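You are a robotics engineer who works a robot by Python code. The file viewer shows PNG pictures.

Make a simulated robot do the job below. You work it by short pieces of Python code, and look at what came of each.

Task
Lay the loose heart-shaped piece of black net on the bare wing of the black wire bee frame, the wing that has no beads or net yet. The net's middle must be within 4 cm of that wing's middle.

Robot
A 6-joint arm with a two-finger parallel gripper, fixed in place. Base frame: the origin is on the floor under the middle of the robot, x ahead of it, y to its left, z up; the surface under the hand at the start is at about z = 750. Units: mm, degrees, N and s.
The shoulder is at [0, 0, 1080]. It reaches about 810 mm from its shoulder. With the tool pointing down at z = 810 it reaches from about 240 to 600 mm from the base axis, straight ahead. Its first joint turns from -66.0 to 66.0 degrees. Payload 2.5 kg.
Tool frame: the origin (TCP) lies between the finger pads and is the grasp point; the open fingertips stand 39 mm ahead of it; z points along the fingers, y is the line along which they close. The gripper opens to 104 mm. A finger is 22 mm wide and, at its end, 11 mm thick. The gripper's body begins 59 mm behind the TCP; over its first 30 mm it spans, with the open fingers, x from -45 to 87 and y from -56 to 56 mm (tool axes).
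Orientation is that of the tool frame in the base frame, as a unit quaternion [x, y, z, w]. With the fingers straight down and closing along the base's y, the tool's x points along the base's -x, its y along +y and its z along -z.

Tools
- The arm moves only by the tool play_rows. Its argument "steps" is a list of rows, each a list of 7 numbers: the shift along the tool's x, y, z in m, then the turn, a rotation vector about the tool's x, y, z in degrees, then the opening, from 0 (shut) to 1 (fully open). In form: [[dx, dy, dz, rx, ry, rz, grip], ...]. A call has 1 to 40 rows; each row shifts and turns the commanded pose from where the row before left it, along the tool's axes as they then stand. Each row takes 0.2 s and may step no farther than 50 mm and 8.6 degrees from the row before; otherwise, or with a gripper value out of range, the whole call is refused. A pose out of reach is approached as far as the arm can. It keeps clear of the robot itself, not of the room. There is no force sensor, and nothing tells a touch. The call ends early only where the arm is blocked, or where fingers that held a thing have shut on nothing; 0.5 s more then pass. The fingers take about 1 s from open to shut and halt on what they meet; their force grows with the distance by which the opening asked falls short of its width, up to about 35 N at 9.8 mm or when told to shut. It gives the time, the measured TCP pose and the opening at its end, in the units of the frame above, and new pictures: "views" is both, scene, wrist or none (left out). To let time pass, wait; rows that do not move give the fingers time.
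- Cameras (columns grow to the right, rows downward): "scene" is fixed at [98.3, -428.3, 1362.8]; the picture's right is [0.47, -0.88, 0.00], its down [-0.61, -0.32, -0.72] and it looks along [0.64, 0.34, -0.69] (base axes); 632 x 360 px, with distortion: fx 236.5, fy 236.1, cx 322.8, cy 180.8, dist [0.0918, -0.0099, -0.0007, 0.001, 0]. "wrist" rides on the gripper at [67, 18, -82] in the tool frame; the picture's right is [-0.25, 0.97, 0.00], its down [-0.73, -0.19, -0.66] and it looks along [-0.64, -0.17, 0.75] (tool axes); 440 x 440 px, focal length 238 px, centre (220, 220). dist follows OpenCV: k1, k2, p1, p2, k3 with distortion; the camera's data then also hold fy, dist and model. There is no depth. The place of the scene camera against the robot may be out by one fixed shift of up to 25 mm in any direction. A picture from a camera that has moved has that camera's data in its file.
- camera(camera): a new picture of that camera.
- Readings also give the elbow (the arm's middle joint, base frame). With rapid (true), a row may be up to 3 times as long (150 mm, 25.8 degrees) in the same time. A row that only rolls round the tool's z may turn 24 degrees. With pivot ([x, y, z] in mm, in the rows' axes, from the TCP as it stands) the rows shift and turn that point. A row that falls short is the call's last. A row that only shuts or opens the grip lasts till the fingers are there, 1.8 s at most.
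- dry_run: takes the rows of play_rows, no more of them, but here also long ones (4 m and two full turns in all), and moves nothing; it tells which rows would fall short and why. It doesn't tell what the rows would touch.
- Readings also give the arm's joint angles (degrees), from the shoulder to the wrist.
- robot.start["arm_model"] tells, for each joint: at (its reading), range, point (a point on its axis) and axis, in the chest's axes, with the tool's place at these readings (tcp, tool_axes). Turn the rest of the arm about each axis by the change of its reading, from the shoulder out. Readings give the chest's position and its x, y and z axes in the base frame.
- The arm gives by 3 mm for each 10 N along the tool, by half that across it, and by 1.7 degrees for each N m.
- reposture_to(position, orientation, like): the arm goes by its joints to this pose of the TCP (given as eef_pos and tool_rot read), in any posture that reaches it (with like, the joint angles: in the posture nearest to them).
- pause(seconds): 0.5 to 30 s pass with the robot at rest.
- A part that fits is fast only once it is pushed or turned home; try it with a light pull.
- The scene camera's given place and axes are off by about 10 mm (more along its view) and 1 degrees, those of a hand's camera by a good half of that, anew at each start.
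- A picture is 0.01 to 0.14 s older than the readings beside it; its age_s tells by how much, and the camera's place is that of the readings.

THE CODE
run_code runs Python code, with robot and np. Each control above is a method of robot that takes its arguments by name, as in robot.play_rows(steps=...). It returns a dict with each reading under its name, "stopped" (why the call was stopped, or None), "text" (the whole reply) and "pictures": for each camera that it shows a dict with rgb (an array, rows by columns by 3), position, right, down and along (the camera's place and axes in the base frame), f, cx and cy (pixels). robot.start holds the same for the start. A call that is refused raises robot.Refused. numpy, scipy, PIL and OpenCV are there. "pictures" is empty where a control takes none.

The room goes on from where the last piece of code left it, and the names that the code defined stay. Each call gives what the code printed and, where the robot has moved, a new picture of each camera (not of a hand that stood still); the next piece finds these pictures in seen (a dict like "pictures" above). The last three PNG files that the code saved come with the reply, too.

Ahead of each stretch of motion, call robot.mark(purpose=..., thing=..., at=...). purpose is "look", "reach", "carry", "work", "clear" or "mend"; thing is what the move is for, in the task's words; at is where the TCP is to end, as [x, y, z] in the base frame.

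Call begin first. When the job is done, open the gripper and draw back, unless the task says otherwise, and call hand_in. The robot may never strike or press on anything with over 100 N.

Request:
begin()

```text
The code runs in /workdir/runs/start0.
t: 0.0
eef_pos: [389.2, 78.5, 1061.3]
tool_rot: [0.0, 1.0, 0.001, -0.001]
opening: 104.1
joint angles: [-11.4, 21.7, 0.0, 97.0, -19.9, 72.0, -8.7]
elbow: [144.9, 30.9, 1376.1]
chest position: [-0.5, 0.4, 1079.5]
chest axes: [[1.0, 0.0002, 0.0], [-0.0002, 1.0, 0.0], [0.0, 0.0, 1.0]]
at 0 s; pictures: scene, wrist
```

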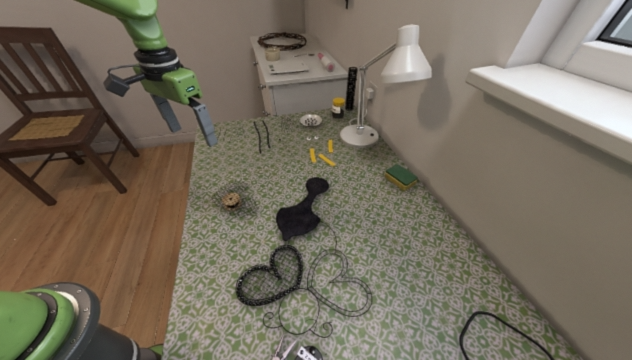

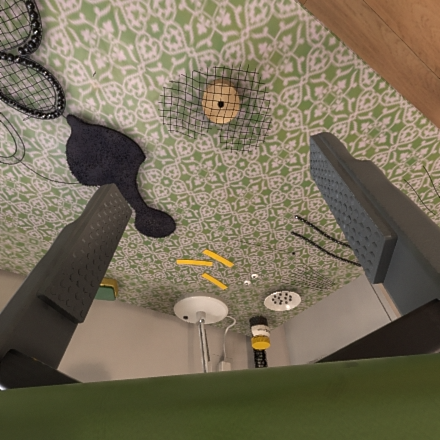

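```python
from PIL import Image
import cv2
print(robot.start.keys())
for k,v in robot.start['pictures'].items():
    print(k,{a:b for a,b in v.items() if a!='rgb'})
print(robot.start['arm_model'])
S=robot.start['pictures']['scene'];W=robot.start['pictures']['wrist']
def crop(p,box,s,name):
    im=Image.fromarray(np.array(p['rgb']).astype('uint8')).crop(box)
    im=im.resize((im.width*s,im.height*s),Image.BICUBIC); im.save(name)
crop(S,(190,160,410,360),5,'a.png')
crop(W,(140,40,300,180),7,'b.png')
crop(S,(0,0,632,360),2,'c.png')
```

```text
dict_keys(['stopped', 'text', 't', 'eef_pos', 'tool_rot', 'opening', 'joint angles', 'elbow', 'chest position', 'chest axes', 'pictures', 'arm_model'])
scene {'position': array([  98.3, -428.3, 1362.8]), 'right': array([ 0.4657, -0.8849,  0.    ]), 'down': array([-0.6136, -0.3229, -0.7206]), 'along': array([ 0.6376,  0.3356, -0.6934]), 'f': 236.5, 'cx': 322.8, 'cy': 180.8, 'fy': 236.1, 'dist': array([ 0.0918, -0.0099, -0.0007,  0.001 ,  0.    ]), 'model': 'radial', 'age_s': 0.034}
wrist {'position': array([ 322.6,   96.6, 1145.4]), 'right': array([0.2518, 0.9678, 0.0013]), 'down': array([ 0.7305, -0.191 ,  0.6556]), 'along': array([ 0.6347, -0.1642, -0.7551]), 'f': 237.5, 'cx': 220.0, 'cy': 220.0, 'age_s': 0.025}
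{'at': [-11.4, 21.74, 0.0, 97.0, -19.89, 72.04, -8.65], 'range': [[-64.0, 64.0], [-84.0, 118.0], [0.0, 0.0], [2.0, 147.0], [-164.0, 164.0], [-164.0, 164.0], [-172.0, 172.0]], 'point': [[0.0, 0.0, -115.0], [0.0, 0.0, 0.0], [35.9, 7.2, 92.0], [144.7, 29.2, 296.4], [231.9, 46.7, 278.8], [389.7, 78.5, 190.5], [389.7, 78.6, 126.5]], 'axis': [[0.0, 0.0, -1.0], [-0.1976, 0.9803, 0.0], [0.0, 0.0, 0.0], [-0.1976, 0.9803, 0.0], [0.8595, 0.1732, -0.4809], [0.1301, 0.8569, -0.4988], [0.0002, 0.0015, -1.0]], 'slides': [False, False, False, False, False, False, False], 'tcp': [389.8, 78.9, -18.0], 'tool_axes': [[-1.0, -0.0003, -0.0002], [-0.0003, 1.0, 0.0015], [0.0002, 0.0015, -1.0]]}
at 0 s; pictures: a.png, b.png, c.png
```

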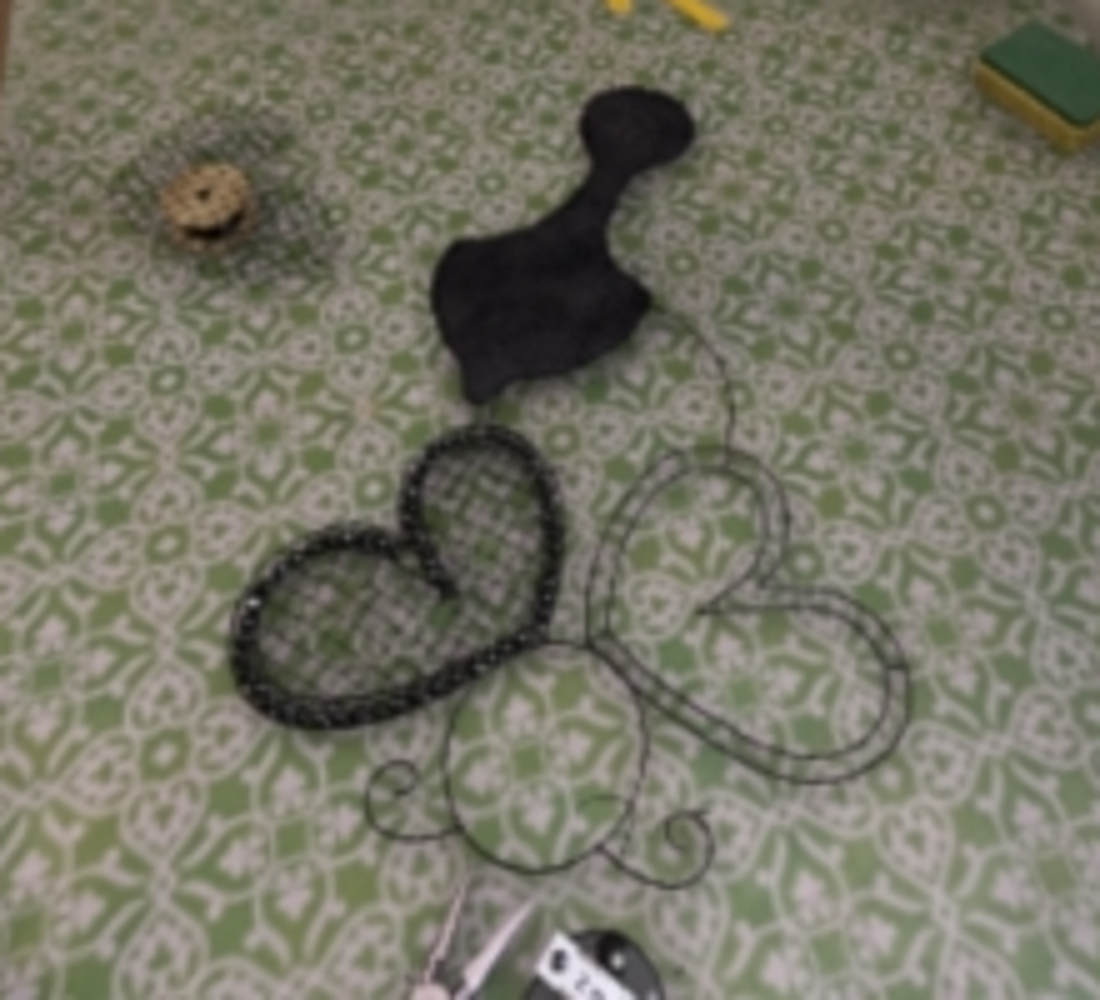

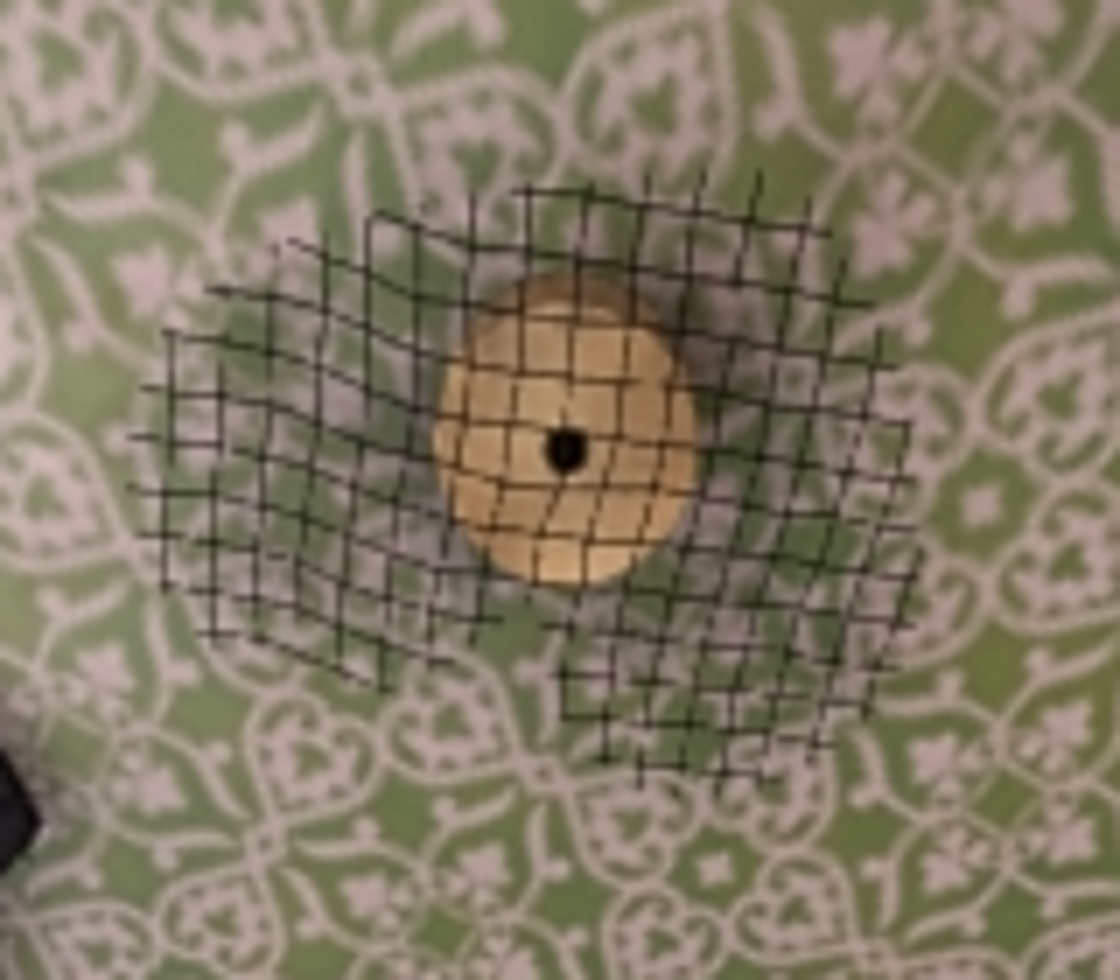

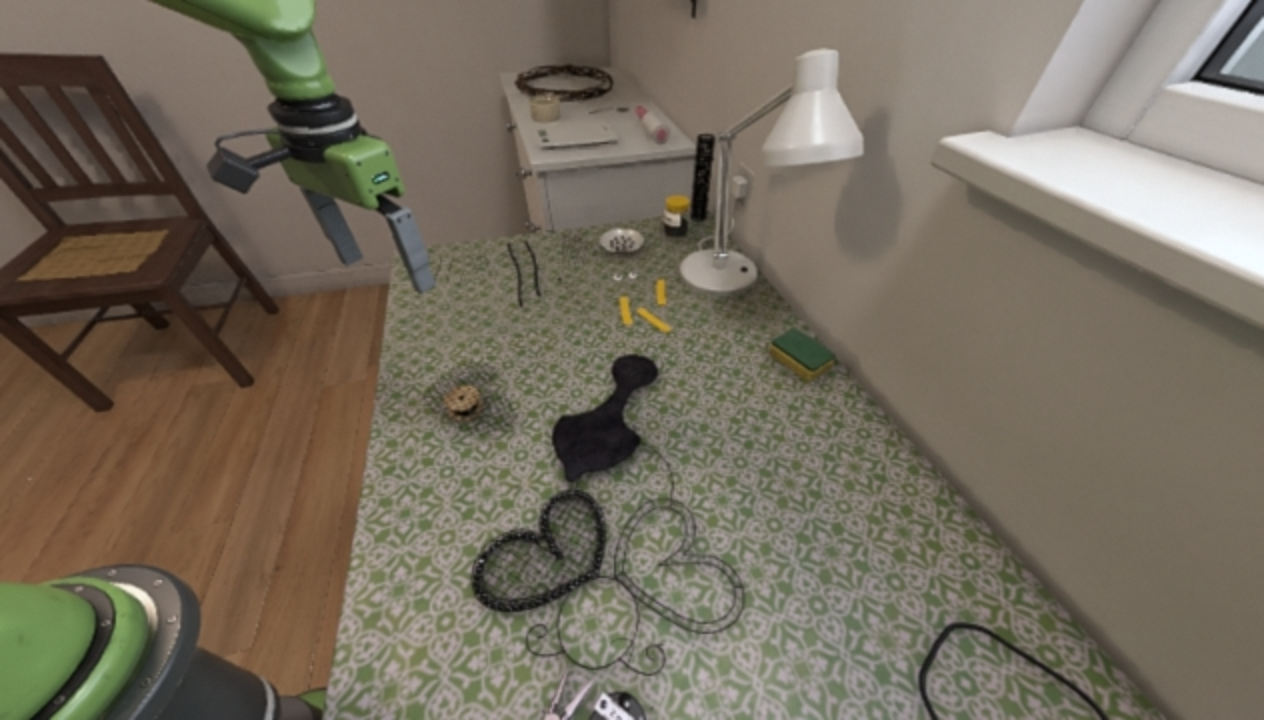

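```python
def ray(p,u,v):
    if 'dist' in p:
        K=np.array([[p['f'],0,p['cx']],[0,p['fy'],p['cy']],[0,0,1.]])
        x,y=cv2.undistortPoints(np.array([[[u,v]]],float),K,np.array(p['dist']))[0,0]
    else:
        x,y=(u-p['cx'])/p['f'],(v-p['cy'])/p['f']
    d=np.array(p['right'])*x+np.array(p['down'])*y+np.array(p['along'])
    return np.array(p['position'],float),d/np.linalg.norm(d)
def onz(p,u,v,z):
    o,d=ray(p,u,v); return o+d*(z-o[2])/d[2]
def tri(*obs):
    A=np.zeros((3,3));b=np.zeros(3);R=[]
    for p,u,v in obs:
        o,d=ray(p,u,v);M=np.eye(3)-np.outer(d,d);A+=M;b+=M@o;R.append((o,M))
    X=np.linalg.solve(A,b)
    return X,[round(float(np.linalg.norm(M@(X-o))),1) for o,M in R]
def proj(p,X):
    X=np.array(X,float);D=X-np.array(p['position'])
    z=D@np.array(p['along']);x=D@np.array(p['right'])/z;y=D@np.array(p['down'])/z
    if 'dist' in p:
        k1,k2,p1,p2,k3=p['dist'];r=x*x+y*y;f=1+k1*r+k2*r*r+k3*r**3
        x,y=x*f+2*p1*x*y+p2*(r+2*x*x),y*f+p1*(r+2*y*y)+2*p2*x*y
    return np.stack([x*p['f']+p['cx'],y*p.get('fy',p['f'])+p['cy']],-1)
def ortho(p,x0,x1,y0,y1,z,s,name,grid=50):
    # picture up=+x, left=+y
    xs=np.arange(x1,x0,-1/s);ys=np.arange(y1,y0,-1/s)
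    X,Y=np.meshgrid(xs,ys,indexing='ij')
    uv=proj(p,np.stack([X,Y,np.full_like(X,z)],-1)).astype('float32')
    im=cv2.remap(np.array(p['rgb']).astype('uint8'),uv[...,0],uv[...,1],cv2.INTER_CUBIC)
    if grid:
      for x in range(int(np.ceil(x0/grid)*grid),x1,grid):
        for y in range(int(np.ceil(y0/grid)*grid),y1,grid):
            c=(int((y1-y)*s),int((x1-x)*s));cv2.drawMarker(im,c,(255,0,0),cv2.MARKER_CROSS,8,1)
            cv2.putText(im,f'{x},{y}',(c[0]+3,c[1]-3),cv2.FONT_HERSHEY_SIMPLEX,0.35,(255,255,0),1)
    if name: Image.fromarray(im).save(name)
    return im
np.set_printoptions(precision=1,suppress=True)
print('spool hole',tri((S,190+204/5-.5,160+193/5-.5),(W,140+565/7-.5,40+451/7-.5)))
print('yellow',tri((S,330.5,146),(W,215.5,281.5)),tri((S,313,155),(W,219,259)),tri((S,327,160),(W,194,263)))
print('cloth',tri((S,317,186),(W,156,223)))
ortho(S,200,750,-450,250,750,1.6,'a.png')
ortho(W,250,650,-200,250,750,2.5,'b.png')
```

```text
spool hole (array([414.7,  73.4, 790.9]), [0.5, 0.5])
yellow (array([872.3, -59.3, 751.7]), [0.7, 0.7]) (array([778.2, -24.2, 753.4]), [0.4, 0.4]) (array([776.8, -90.9, 753.2]), [0.9, 0.9])
cloth (array([ 624.6, -127.5,  753.6]), [0.1, 0.1])
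at 0 s; pictures: a.png, b.png
```

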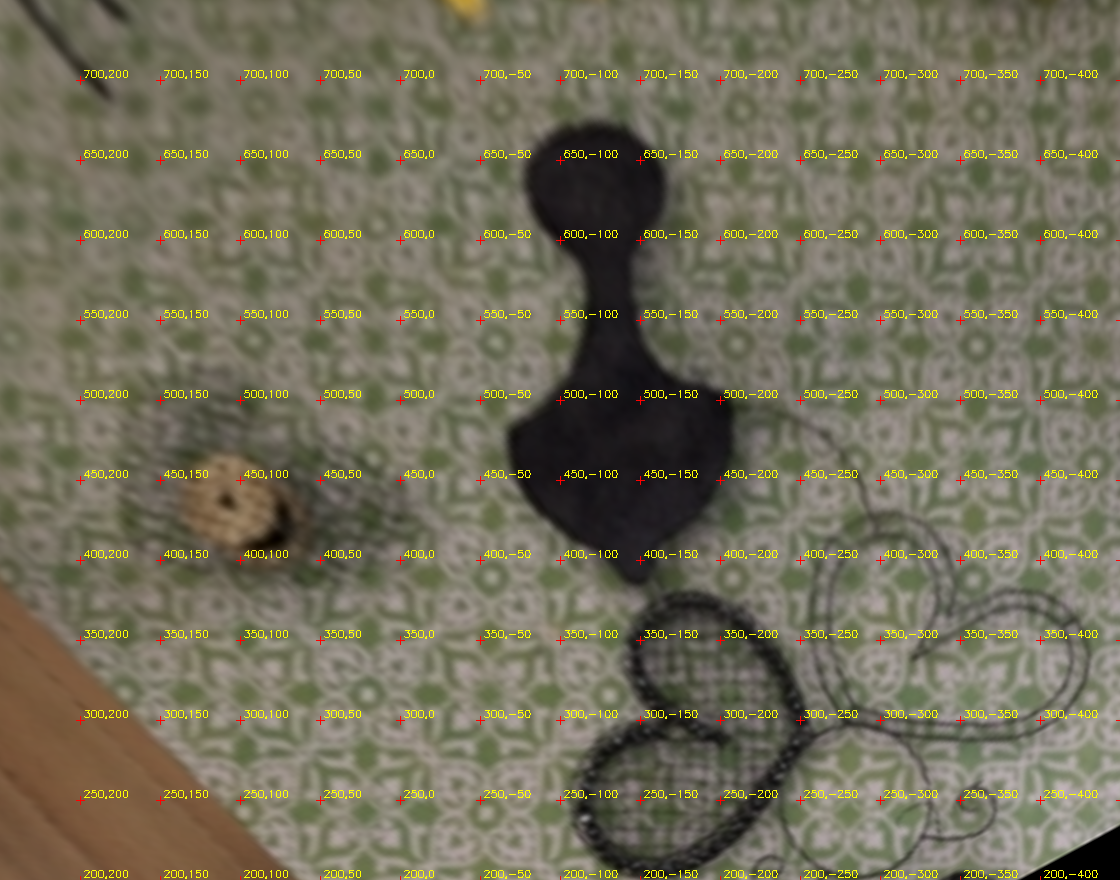

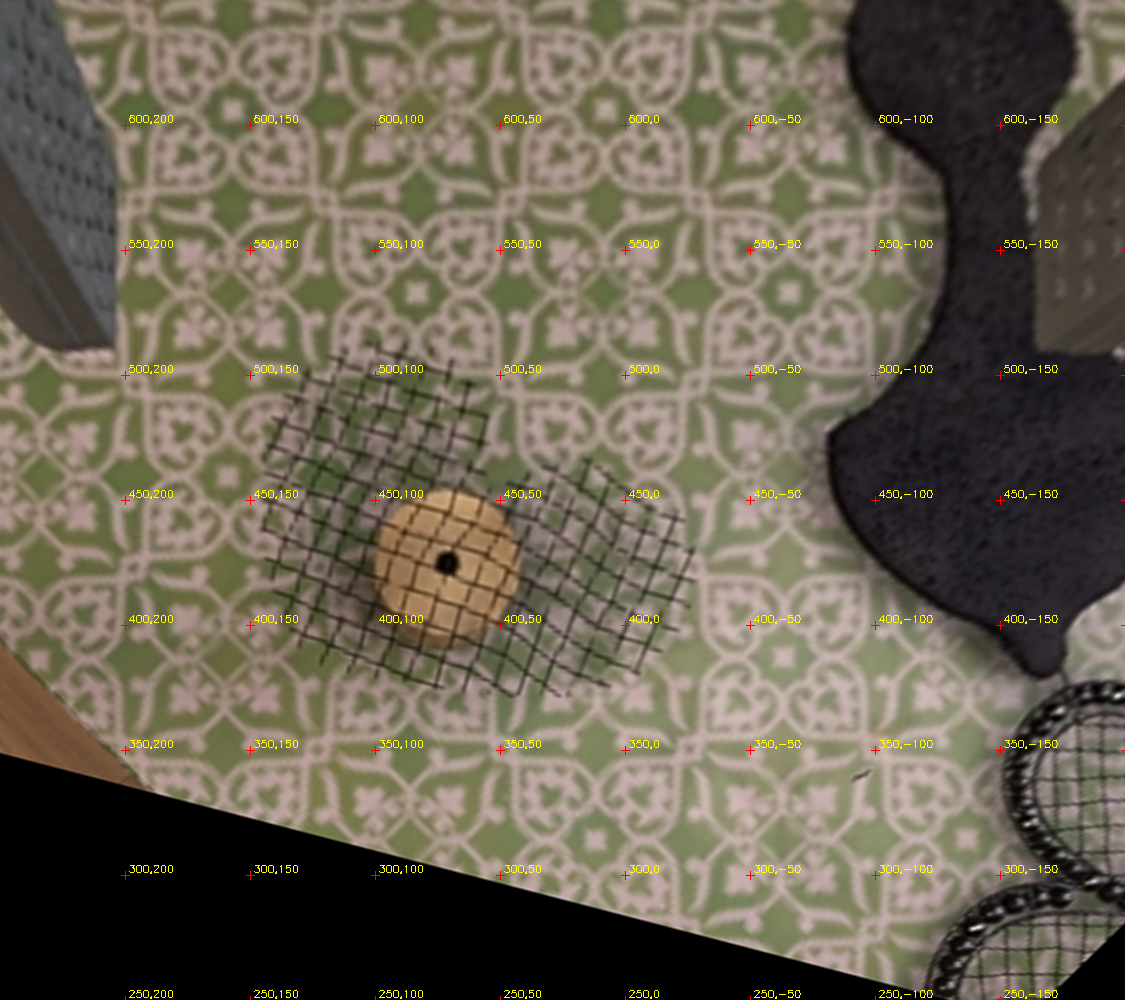

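```python
a=ortho(S,340,530,-50,170,785,4,None);b=ortho(W,340,530,-50,170,785,4,None)
Image.fromarray(np.hstack([a,b])).save('a.png')
ortho(S,130,480,-480,-130,752,3,'b.png')
crop(S,(200,172,270,228),14,'c.png')
```

```text
at 0 s; pictures: a.png, b.png, c.png
```

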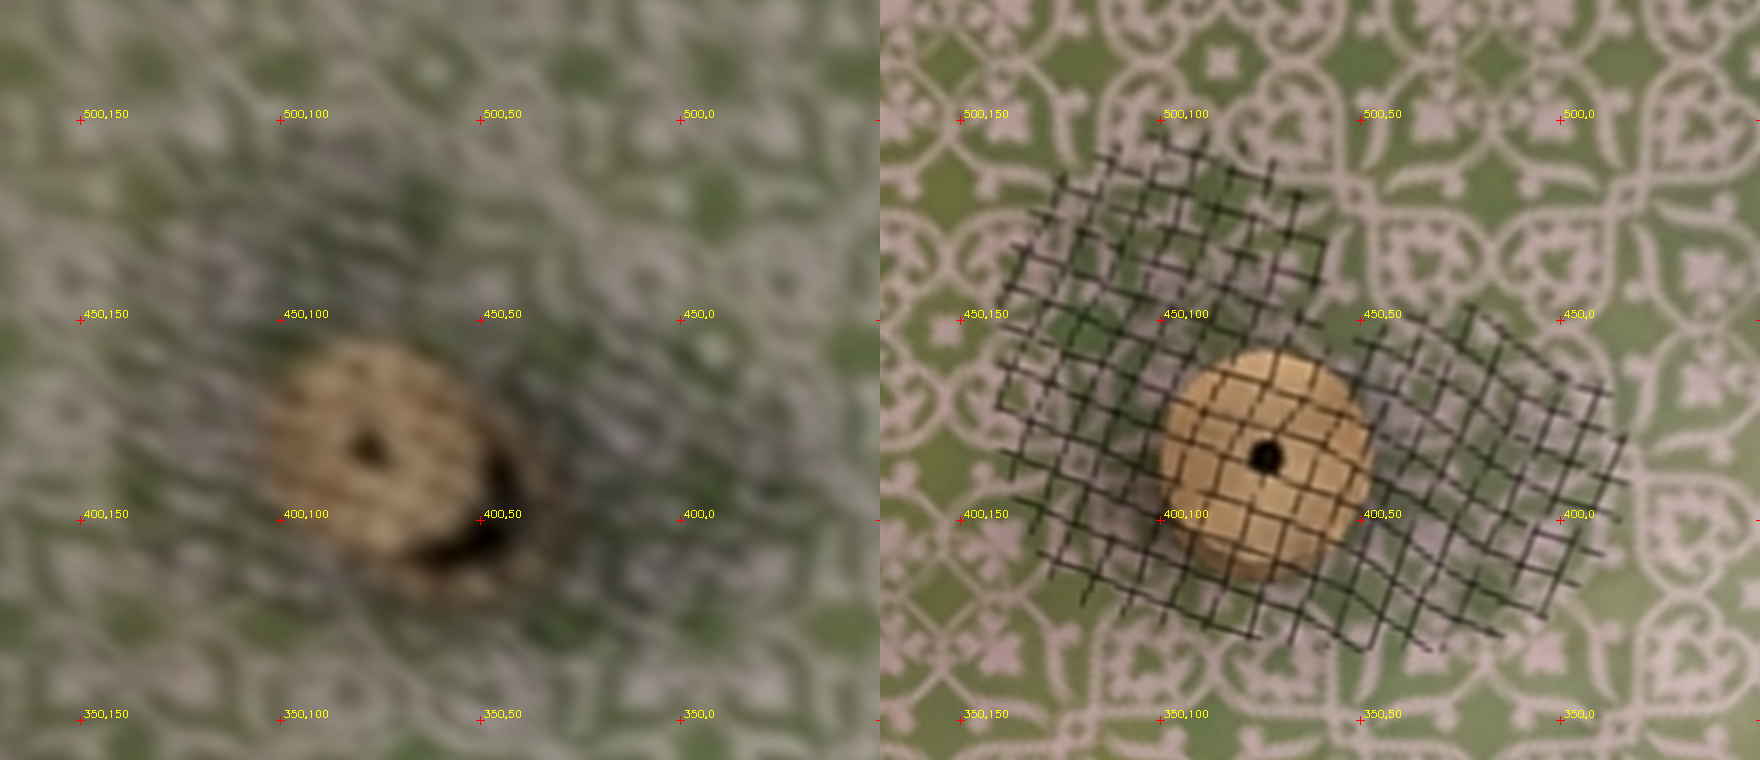

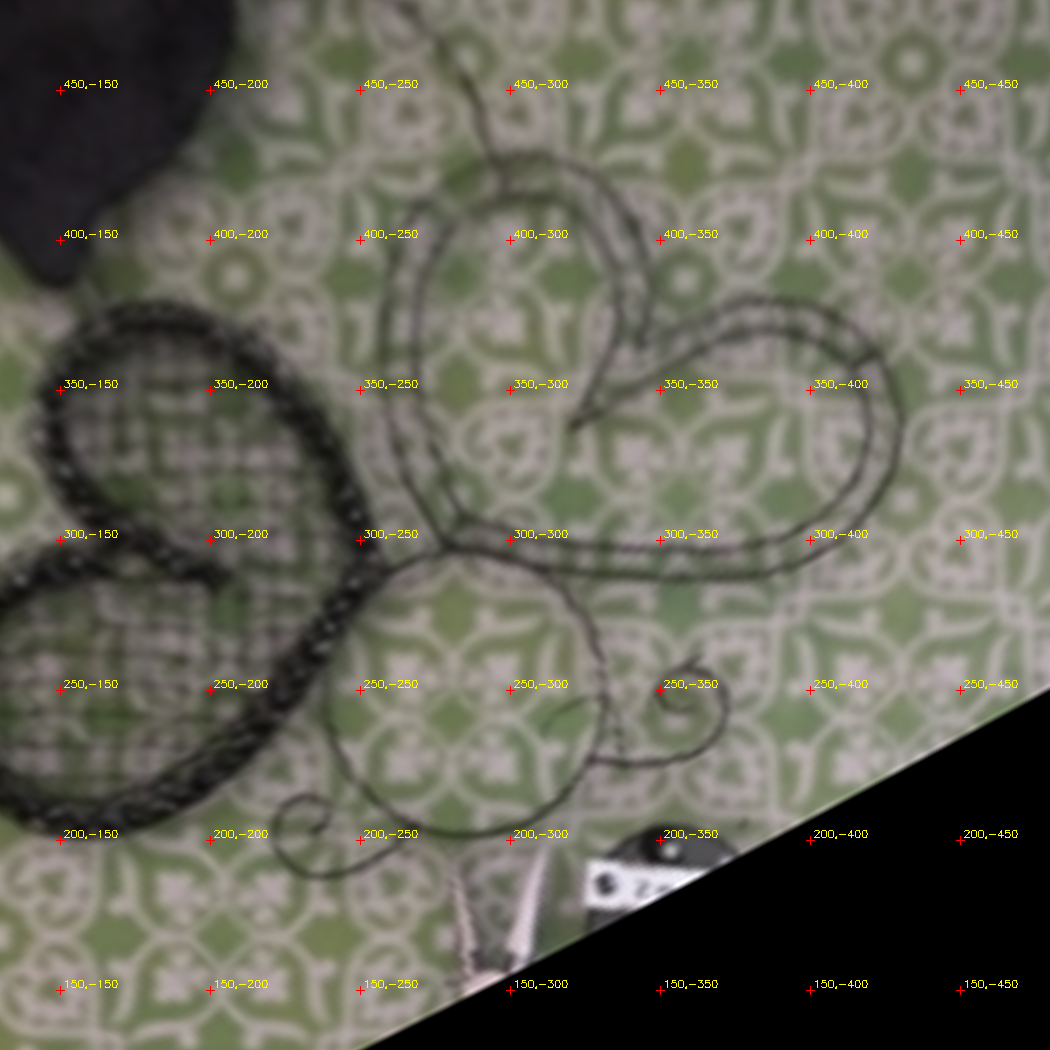

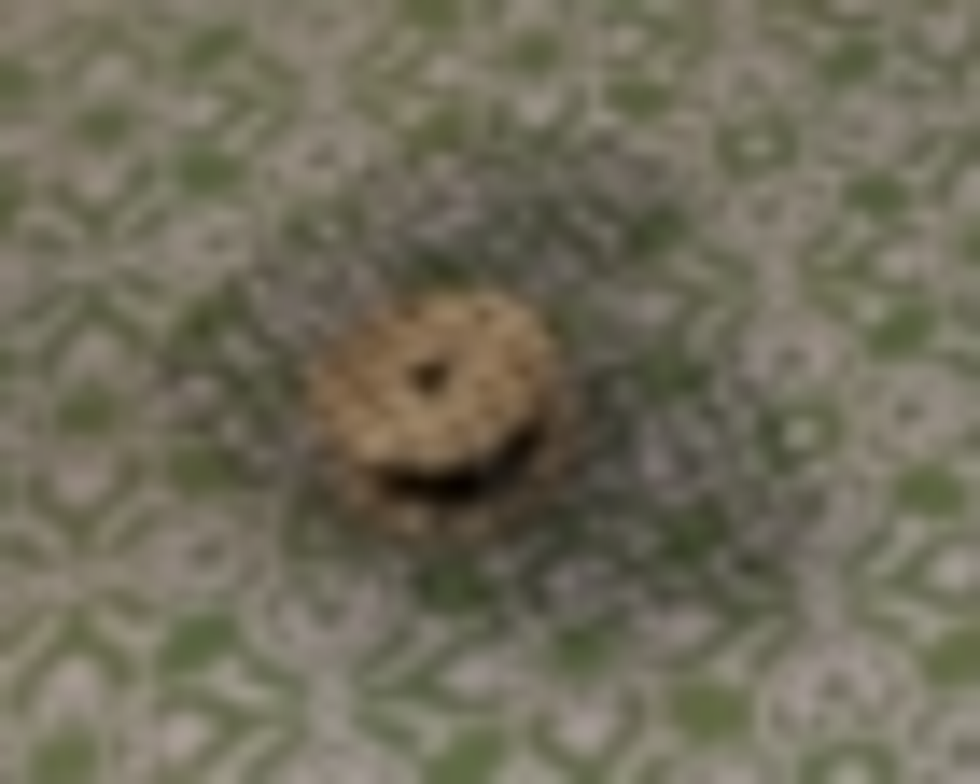

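```python
from scipy.spatial.transform import Rotation as Ro, Slerp
from scipy.optimize import least_squares
from scipy.interpolate import CubicSpline
AM=robot.start['arm_model'];CH=np.array(robot.start['chest position'])
J=[0,1,3,4,5,6]
def fk(q):
    R=np.eye(3);t=np.zeros(3);pts=[]
    for qi,j in zip(q,J):
        a=np.array(AM['axis'][j]);a/=np.linalg.norm(a);p=np.array(AM['point'][j])
        pts.append(R@p+t+CH)
        Rj=Ro.from_rotvec(a*np.radians(qi-AM['at'][j])).as_matrix()
        t=R@(p-Rj@p)+t;R=R@Rj
    return R@np.array(AM['tcp'])+t+CH,R@np.array(AM['tool_axes']).T,np.array(pts)
def ik(p,R,q0):
    def f(q):
        P,Q,_=fk(q);return np.r_[P-p,200*Ro.from_matrix(Q@R.T).as_rotvec()]
    r=least_squares(f,q0);return r.x,np.linalg.norm(r.fun)
def ori(psi,th,s=-1):
    psi,th=np.radians([psi,th]);h=np.array([np.cos(psi),np.sin(psi),0]);Z=np.array([0,0,1.])
    z=h*np.cos(th)-Z*np.sin(th);y=s*(h*np.sin(th)+Z*np.cos(th));return np.stack([np.cross(y,z),y,z],1)
def tcp_of(tip,R): return np.array(tip,float)-39*R[:,2]
P0=np.array(robot.start['eef_pos']);R0=Ro.from_quat(robot.start['tool_rot']).as_matrix()
q0=np.array(AM['at'])[J]
for s in(-1,1):
    print('roll',s)
    keys=[(P0,R0)]
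    for tip,psi,th in[((365,165,870),-58,45),((372,160,797),-58,18),((401,113,790),-58,18),((401,113,880),-58,18),((350,-100,900),-53,20),((315,-298,870),-48,25),((315,-298,762),-48,33),((280,-260,800),-48,35)]:
        R=ori(psi,th,s);keys.append((tcp_of(tip,R),R))
    q=q0.copy()
    for (pa,Ra),(pb,Rb) in zip(keys,keys[1:]):
        sl=Slerp([0,1],Ro.from_matrix([Ra,Rb]));em=0;qs=[]
        for u in np.linspace(0,1,16)[1:]:
            q,e=ik(pa+(pb-pa)*u,sl(u).as_matrix(),q);em=max(em,e);qs.append(q)
        print(pb,q,round(em,1),'j6 min',round(np.array(qs)[:,4].min()),fk(q)[2][[2,4,5]].round().tolist())
```

```text
roll -1
[350.4 188.4 897.6] [-48.9  49.4 103.6 -71.8  67.5  40.6] 0.0 j6 min 59 [[176.0, 203.0, 1273.0], [272.0, 313.0, 1045.0], [296.0, 275.0, 1000.0]]
[352.3 191.5 809.1] [-55.4  77.8  84.5 -91.3  95.4  44.8] 0.0 j6 min 69 [[186.0, 271.0, 1123.0], [247.0, 360.0, 874.0], [279.0, 308.0, 854.0]]
[381.3 144.5 802.1] [-48.5  77.7  88.9 -96.8  90.9  49.9] 0.0 j6 min 91 [[217.0, 246.0, 1123.0], [276.0, 313.0, 867.0], [308.0, 261.0, 847.0]]
[381.3 144.5 892.1] [-48.5  63.1  98.7 -96.7  93.1  44.3] 0.0 j6 min 91 [[203.0, 230.0, 1204.0], [276.0, 313.0, 957.0], [308.0, 261.0, 937.0]]
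[327.9 -70.7 913.3] [ -22.1   54.2  143.6 -136.8   89.9   81.3] 0.0 j6 min 84 [[262.0, 107.0, 1250.0], [210.0, 86.0, 985.0], [246.0, 38.0, 963.0]]
[ 291.3 -271.7  886.5] [  38.5   57.5  145.7 -205.3  106.7   59.8] 0.0 j6 min 92 [[229.0, -182.0, 1234.0], [165.0, -131.0, 975.0], [204.0, -174.0, 948.0]]
[ 293.1 -273.7  783.2] [  39.2   72.8  133.5 -203.4  100.    63.1] 0.0 j6 min 100 [[250.0, -204.0, 1151.0], [176.0, -144.0, 897.0], [212.0, -184.0, 862.0]]
[ 258.6 -236.3  822.4] [  37.2   68.   147.5 -206.4  109.5   61. ] 0.0 j6 min 101 [[252.0, -191.0, 1178.0], [144.0, -109.0, 942.0], [179.0, -148.0, 905.0]]
roll 1
[350.4 188.4 897.6] [-48.9  49.5 103.6 -71.8  67.5 220.6] 0.0 j6 min 28 [[176.0, 203.0, 1273.0], [272.0, 314.0, 1045.0], [296.0, 275.0, 1000.0]]
[352.3 191.5 809.1] [-55.4  77.8  84.5 -91.3  95.4 224.7] 0.0 j6 min 69 [[186.0, 271.0, 1122.0], [247.0, 360.0, 873.0], [280.0, 308.0, 854.0]]
[381.3 144.5 802.1] [-48.5  77.8  88.9 -96.8  90.9 229.9] 0.0 j6 min 91 [[217.0, 246.0, 1123.0], [276.0, 313.0, 866.0], [309.0, 261.0, 847.0]]
[381.3 144.5 892.1] [-48.5  63.1  98.6 -96.7  93.1 224.3] 0.0 j6 min 91 [[203.0, 230.0, 1204.0], [276.0, 313.0, 956.0], [309.0, 261.0, 937.0]]
[327.9 -70.7 913.3] [ -22.1   54.3  143.5 -136.8   89.9  261.3] 0.0 j6 min 84 [[262.0, 107.0, 1250.0], [210.0, 86.0, 985.0], [246.0, 38.0, 963.0]]
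[ 291.3 -271.7  886.5] [  38.5   57.6  145.7 -205.3  106.7  239.8] 0.0 j6 min 92 [[229.0, -182.0, 1233.0], [165.0, -131.0, 975.0], [204.0, -174.0, 947.0]]
[ 293.1 -273.7  783.2] [  39.2   72.8  133.5 -203.4  100.   243.1] 0.0 j6 min 100 [[250.0, -204.0, 1151.0], [176.0, -144.0, 897.0], [212.0, -184.0, 862.0]]
[ 258.6 -236.3  822.4] [  37.1   68.   147.5 -206.4  109.5  241. ] 0.0 j6 min 101 [[252.0, -190.0, 1178.0], [144.0, -109.0, 942.0], [179.0, -148.0, 905.0]]
at 0 s; pictures: none, as the robot has not moved
```

```python
def sim(keys,q,verbose=True):
    for (pa,Ra),(pb,Rb) in zip(keys,keys[1:]):
        sl=Slerp([0,1],Ro.from_matrix([Ra,Rb]));em=0;qs=[]
        for u in np.linspace(0,1,12)[1:]:
            q,e=ik(pa+(pb-pa)*u,sl(u).as_matrix(),q);em=max(em,e);qs.append(q)
        if verbose:print(pb,q,round(em,1),fk(q)[2][[4,5]].round().tolist())
    return q
for psi,th in((-80,18),(-85,22),(-90,22),(-95,25)):
    print('psi',psi,th)
    h=np.array([np.cos(np.radians(psi)),np.sin(np.radians(psi)),0]);g=np.array([420,118,790.])
    keys=[(P0,R0)]
    for tip,ps,t in[(g-55*h,psi,th),(g,psi,th),(g+[0,0,80],psi,th),((330,-284,840),psi+10,25),((330,-284,762),psi+10,33),((322,-240,790),psi+10,35)]:
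        R=ori(ps,t);keys.append((tcp_of(tip,R),R))
    sim(keys,q0.copy())
```

```text
psi -80 18
[404.  208.7 802.1] [-47.5  94.9  36.3 -97.8 129.9   5.2] 0.0 [[370.0, 404.0, 867.0], [380.0, 344.0, 847.0]]
[413.6 154.5 802.1] [-42.6  87.8  55.  -91.4 114.8  21.3] 0.0 [[379.0, 350.0, 867.0], [390.0, 290.0, 847.0]]
[413.6 154.5 882.1] [-42.6  74.7  66.5 -92.2 116.1  19.3] 0.0 [[379.0, 350.0, 947.0], [390.0, 290.0, 927.0]]
[ 317.9 -250.8  856.5] [  16.2   61.4  132.5 -156.    87.6   76.1] 0.0 [[253.0, -73.0, 945.0], [273.0, -128.0, 918.0]]
[ 318.8 -253.3  783.2] [  19.    70.4  125.  -157.8   79.7   80.3] 0.0 [[259.0, -89.0, 897.0], [277.0, -139.0, 862.0]]
[ 311.1 -210.   812.4] [  11.1   64.2  132.4 -150.5   76.2   84.3] 0.0 [[253.0, -50.0, 932.0], [271.0, -99.0, 895.0]]
psi -85 22
[412.1 208.8 804.6] [-45.4  97.3  26.6 -98.7 136.1  -2.4] 0.0 [[395.0, 401.0, 883.0], [400.0, 342.0, 859.0]]
[416.8 154.  804.6] [-40.9  87.3  51.6 -87.4 115.7  19.1] 0.0 [[400.0, 347.0, 883.0], [405.0, 287.0, 859.0]]
[416.8 154.  884.6] [-40.9  74.4  62.6 -88.5 117.5  16.8] 0.0 [[400.0, 347.0, 963.0], [405.0, 287.0, 939.0]]
[ 320.9 -249.9  856.5] [  14.    61.1  129.2 -146.6   83.3   75.6] 0.0 [[272.0, -67.0, 945.0], [287.0, -123.0, 918.0]]
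[ 321.5 -252.4  783.2] [  16.9   70.   122.2 -148.7   75.4   80.4] 0.0 [[276.0, -84.0, 897.0], [290.0, -135.0, 862.0]]
[ 313.7 -209.1  812.4] [   9.4   63.7  129.3 -141.5   71.9   83.6] 0.0 [[269.0, -44.0, 932.0], [283.0, -95.0, 895.0]]
psi -90 22
[420.  209.2 804.6] [ -43.9  103.8   10.5 -110.6  151.1  -19.5] 8.5 [[411.0, 397.0, 888.0], [412.0, 338.0, 863.0]]
[420.  154.2 804.6] [ -39.3  116.8  -15.1 -146.1  180.   -61. ] 8.4 [[427.0, 350.0, 878.0], [427.0, 291.0, 854.0]]
[420.  154.2 884.6] [ -39.5   77.3   55.3 -182.7  234.9  -81.3] 29.9 [[420.0, 347.0, 963.0], [420.0, 288.0, 939.0]]
[ 323.9 -249.2  856.5] [  12.3   60.9  125.6 -272.2  280.1  -60.8] 0.0 [[291.0, -63.0, 945.0], [301.0, -120.0, 918.0]]
[ 324.3 -251.8  783.2] [  15.2   69.8  119.  -280.   288.2  -61.1] 0.0 [[294.0, -80.0, 897.0], [303.0, -132.0, 862.0]]
[ 316.5 -208.5  812.4] [   8.1   63.4  126.  -275.   291.5  -60.7] 0.0 [[287.0, -40.0, 932.0], [296.0, -92.0, 895.0]]
psi -95 25
[427.9 208.  806.5] [ -42.   102.2   10.5 -106.1  150.4  -17. ] 15.4 [[428.0, 386.0, 904.0], [425.0, 329.0, 875.0]]
[423.1 153.2 806.5] [-37.8  91.7  37.1 -88.9 128.3   8.2] 12.9 [[439.0, 341.0, 895.0], [434.0, 284.0, 868.0]]
[423.1 153.2 886.5] [-37.8  78.   50.6 -89.1 128.6   7.9] 0.0 [[439.0, 341.0, 975.0], [434.0, 284.0, 948.0]]
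[ 326.9 -248.8  856.5] [  11.1   61.   121.6 -129.2   77.6   70.8] 0.0 [[310.0, -61.0, 945.0], [315.0, -118.0, 918.0]]
[ 327.1 -251.4  783.2] [  13.9   69.7  115.5 -131.    69.1   76.7] 0.0 [[312.0, -77.0, 897.0], [317.0, -131.0, 862.0]]
[ 319.2 -208.2  812.4] [   7.2   63.3  122.5 -124.    66.1   78.7] 0.0 [[304.0, -38.0, 932.0], [309.0, -90.0, 895.0]]
at 0 s; pictures: none, as the robot has not moved
```

```python
cmd=dict(p=P0.copy(),R=R0.copy(),g=104.)
def plan(wps,n,ease=True):
    # wps: (fingertip position, R, opening); smooth path from the commanded pose
    tips=np.array([cmd['p']+39*cmd['R'][:,2]]+[w[0] for w in wps],float)
    Rs=Ro.from_matrix([cmd['R']]+[w[1] for w in wps]);gs=[cmd['g']]+[w[2] for w in wps]
    d=np.linalg.norm(np.diff(tips,axis=0),axis=1)+60*(Rs[:-1].inv()*Rs[1:]).magnitude()+1e-3
    s=np.r_[0,np.cumsum(d)]/d.sum();s[-1]=1
    from scipy.interpolate import PchipInterpolator
    sp=PchipInterpolator(s,tips);sl=Slerp(s,Rs)
    t=np.linspace(0,1,n+1)[1:];u=np.clip(0.25*t+0.75*(3*t**2-2*t**3),0,1) if ease else t
    p,R=cmd['p'],cmd['R'];rows=[];poses=[]
    for ui in u:
        Rn=sl(ui).as_matrix();pn=tcp_of(sp(ui),Rn);g=float(np.interp(ui,s,gs))
        rows.append([*(R.T@(pn-p)/1000),*Ro.from_matrix(R.T@Rn).as_rotvec(degrees=True),g/104]);p,R=pn,Rn;poses.append((pn,Rn,g))
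    return [[float(x) for x in r] for r in rows],poses
def go(rows,poses,views=None):
    r=robot.play_rows(steps=rows,**({'views':views} if views else {}))
    cmd['p'],cmd['R'],cmd['g']=poses[-1]
    Rm=Ro.from_quat(r['tool_rot']).as_matrix()
    print(r['text']);print('tip',np.array(r['eef_pos'])+39*Rm[:,2],'err',np.array(r['eef_pos'])-cmd['p'],Ro.from_matrix(Rm@cmd['R'].T).as_rotvec(degrees=True))
    if r['stopped']: cmd['p'],cmd['R']=np.array(r['eef_pos']),Rm
    return r
rows,poses=plan([((404,165,890),ori(-83,42),50),((410,175,808),ori(-80,22),36)],14)
d=robot.dry_run(steps=rows);print(d['text'])
print(np.array([[np.linalg.norm(r[:3])*1000,np.linalg.norm(r[3:6])] for r in rows]).max(0))
```

```text
every row is in reach
[27.1  7.1]
at 0 s; pictures: scene, wrist
```

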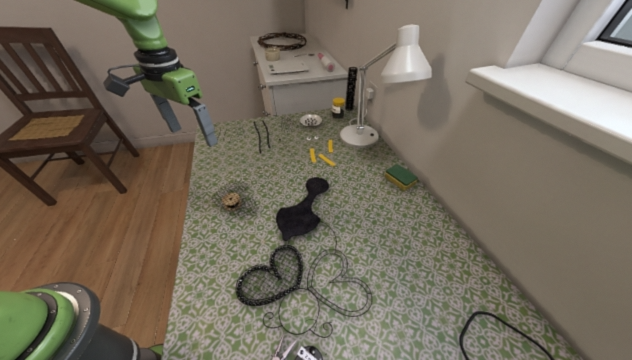

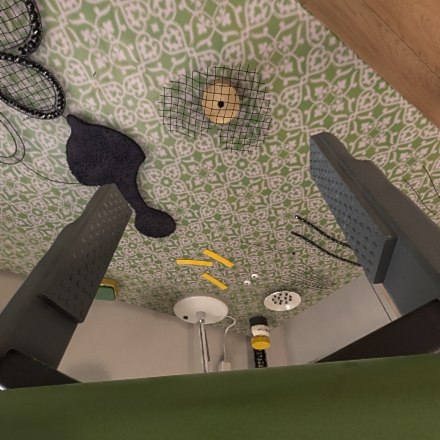

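```python
print('chair leg',onz(S,122,192,0),onz(S,52,204,0))
robot.mark(purpose='reach',thing='loose heart-shaped piece of black net',at=poses[-1][0].tolist())
r=go(rows,poses,'both');W1=r['pictures']['wrist'];S1=r['pictures']['scene']
crop(W1,(0,0,440,440),3,'a.png')
```

```text
chair leg [ 538.  1512.9    0. ] [ 262.  1795.2    0. ]
t: 3.4
eef_pos: [404.3, 209.8, 823.9]
tool_rot: [-0.073, 0.825, -0.559, 0.052]
opening: 36.0
joint angles: [-47.2, 87.4, 0.0, 46.2, -90.7, 122.2, 12.2]
elbow: [224.1, 241.0, 1069.1]
joints allow a turn about the tool's z of: [160.0, -180.0]
chest position: [-0.5, 0.4, 1079.5]
chest axes: [[1.0, 0.0, 0.0], [0.0, 1.0, 0.0], [0.0, 0.0, 1.0]]
tip [410.8 174.2 809.5] err [ 0.6 -0.8  1.3] [-0.2 -0.3  0.3]
at 3 s; pictures: scene, wrist, a.png
```

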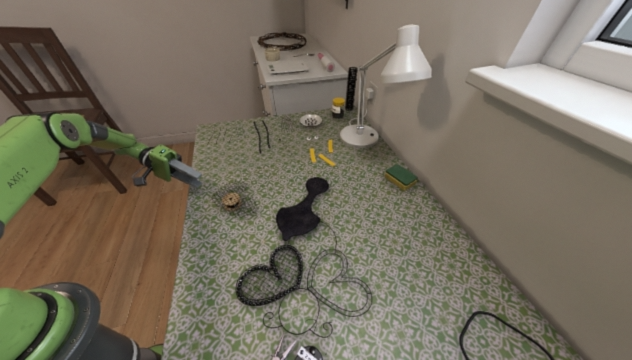

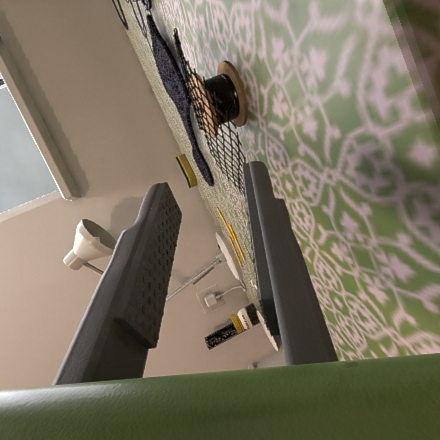

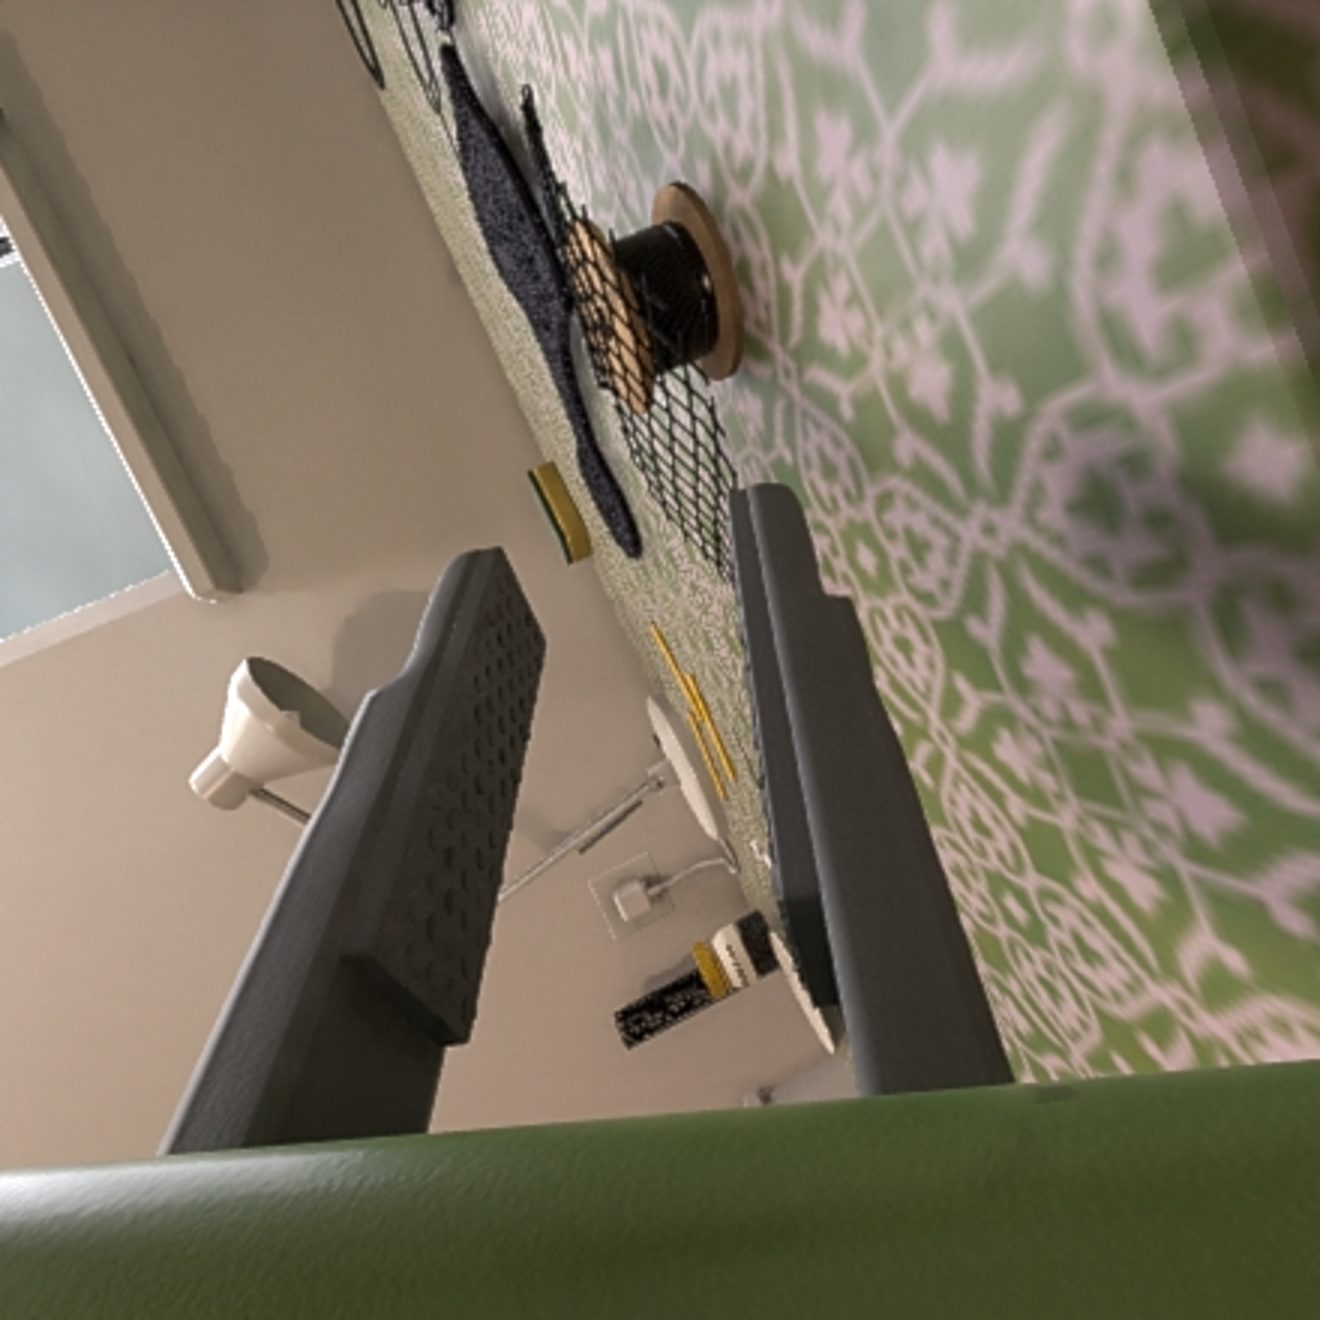

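```python
def virt(p,target,f,w,h):
    a=np.array(target,float)-p['position'];a/=np.linalg.norm(a);rt=np.cross(a,[0,0,1]);rt/=np.linalg.norm(rt);dn=np.cross(a,rt)
    U,V=np.meshgrid(np.arange(w),np.arange(h))
    X=p['position']+100*(a+((U-w/2)/f)[...,None]*rt+((V-h/2)/f)[...,None]*dn)
    uv=proj(p,X).astype('float32')
    return dict(rgb=cv2.remap(np.array(p['rgb']).astype('uint8'),uv[...,0],uv[...,1],cv2.INTER_CUBIC),position=p['position'],right=rt,down=dn,along=a,f=f,cx=w/2,cy=h/2)
V1=virt(W1,(420,90,780),1800,1500,700)
def gam(a,g=0.7): return (255*(a/255.)**g).astype('uint8')
Image.fromarray(gam(V1['rgb'])).save('a.png')
im=ortho(W,360,510,30,160,785,8,'b.png',grid=0)
print(W1['position'])
```

```text
[323.4 279.7 837.9]
at 3 s; pictures: a.png, b.png
```

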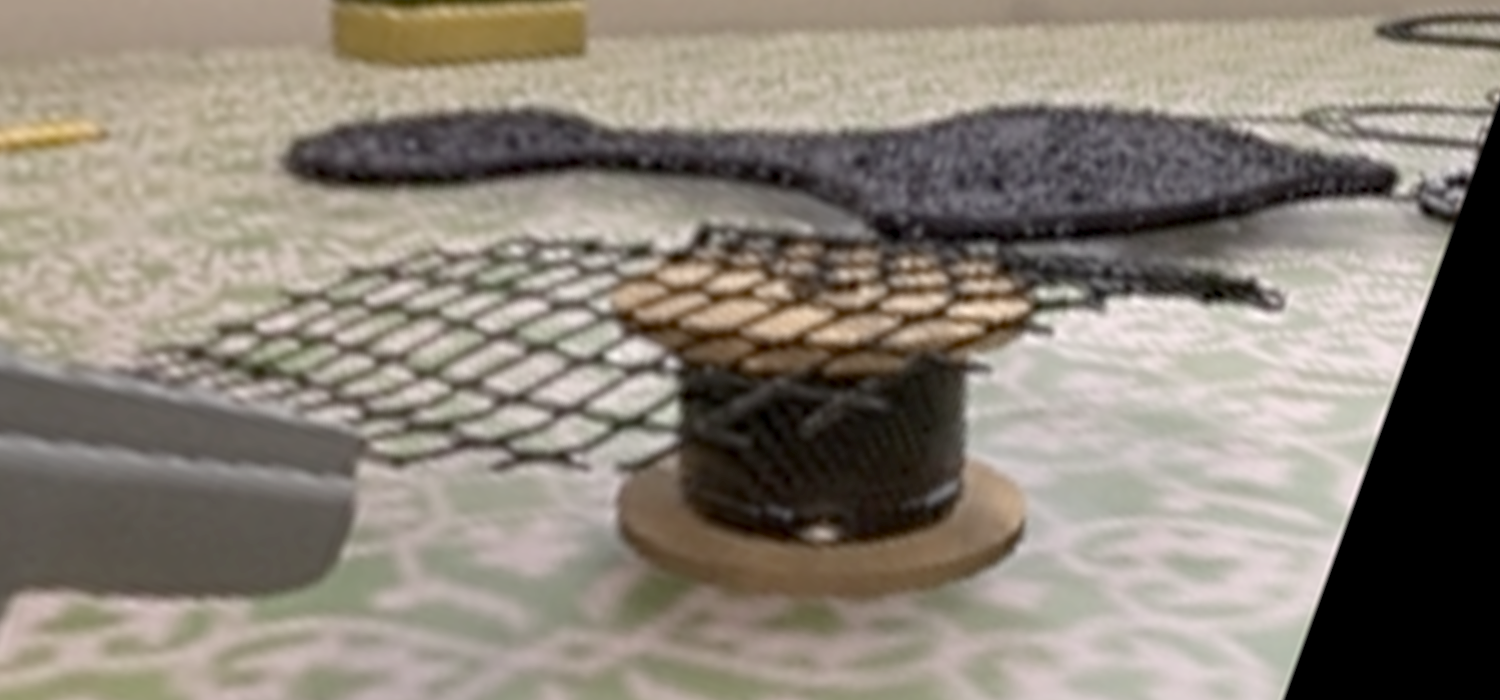

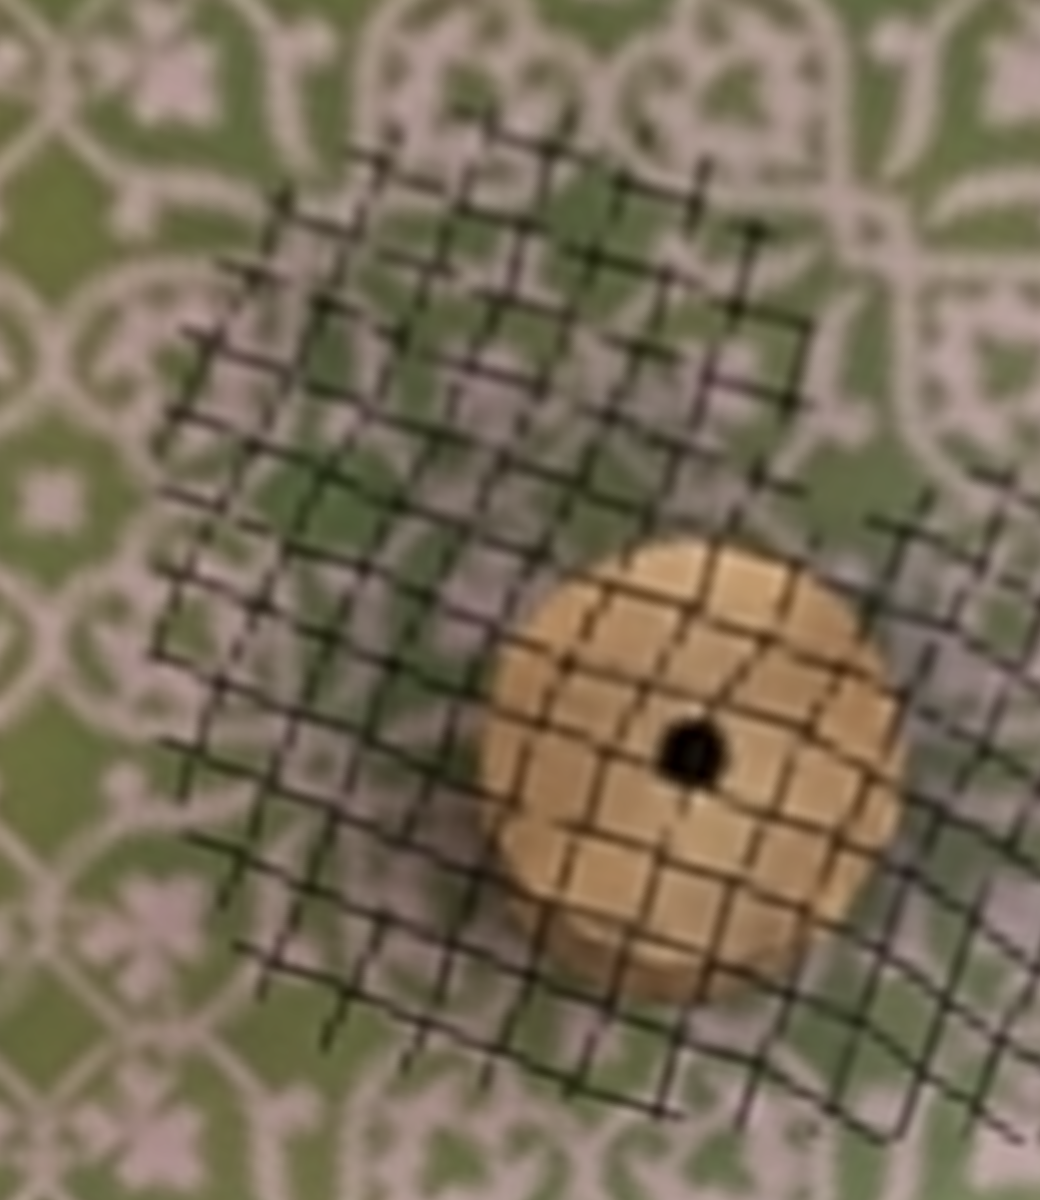

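```python
def wb(c,r): return (W,*proj(W,[510-r/8,160-c/8,785]))
print('top',tri(wb(692,755),(V1,823,295)));print('bottom centre at 750',onz(V1,822,532,750))
for c,r_ in[(270,962),(240,858),(190,752),(157,652),(178,572),(165,492),(180,410)]:
    _,u,v=wb(c,r_)
    print([(onz(W,u,v,z).round().tolist(),proj(V1,onz(W,u,v,z)).round().tolist()) for z in(788,783,778)])
```

```text
top (array([416.8,  73.7, 783.6]), [0.9, 0.9])
bottom centre at 750 [418.7  71.1 750. ]
[([389.0, 126.0, 788.0], [865.0, 395.0]), ([390.0, 126.0, 783.0], [854.0, 444.0]), ([391.0, 127.0, 778.0], [843.0, 492.0])]
[([402.0, 130.0, 788.0], [729.0, 388.0]), ([403.0, 130.0, 783.0], [717.0, 436.0]), ([404.0, 131.0, 778.0], [705.0, 484.0])]
[([415.0, 136.0, 788.0], [581.0, 386.0]), ([417.0, 136.0, 783.0], [569.0, 435.0]), ([418.0, 137.0, 778.0], [556.0, 482.0])]
[([428.0, 140.0, 788.0], [453.0, 381.0]), ([429.0, 141.0, 783.0], [440.0, 428.0]), ([431.0, 141.0, 778.0], [427.0, 475.0])]
[([438.0, 137.0, 788.0], [390.0, 362.0]), ([439.0, 138.0, 783.0], [376.0, 408.0]), ([441.0, 139.0, 778.0], [363.0, 453.0])]
[([447.0, 139.0, 788.0], [304.0, 355.0]), ([449.0, 140.0, 783.0], [290.0, 400.0]), ([451.0, 140.0, 778.0], [277.0, 444.0])]
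[([458.0, 137.0, 788.0], [242.0, 339.0]), ([459.0, 138.0, 783.0], [228.0, 383.0]), ([461.0, 138.0, 778.0], [215.0, 425.0])]
at 3 s; pictures: none, as the robot has not moved
```

```python
rows,poses=plan([((415.5,152,788),ori(-80,20.5),36),((422,116,783.5),ori(-80,20),36)],7)
robot.mark(purpose='reach',thing='loose heart-shaped piece of black net',at=poses[-1][0].tolist())
r=go(rows,poses,'both');W2=r['pictures']['wrist']
V2=virt(W2,(420,105,782),1100,1400,800);Image.fromarray(gam(V2['rgb'])).save('a.png')
```

```text
t: 5.1
eef_pos: [417.1, 152.7, 798.7]
tool_rot: [-0.07, 0.816, -0.571, 0.052]
opening: 36.0
joint angles: [-42.1, 87.5, 0.0, 55.2, -89.6, 112.1, 22.8]
elbow: [244.3, 222.2, 1068.7]
joints allow a turn about the tool's z of: [150.0, -190.0]
chest position: [-0.5, 0.4, 1079.5]
chest axes: [[1.0, 0.0, 0.0], [0.0, 1.0, 0.0], [0.0, 0.0, 1.0]]
tip [423.5 116.6 785.4] err [1.5 0.6 1.9] [ 0.1 -0.3  0. ]
at 5 s; pictures: scene, wrist, a.png
```

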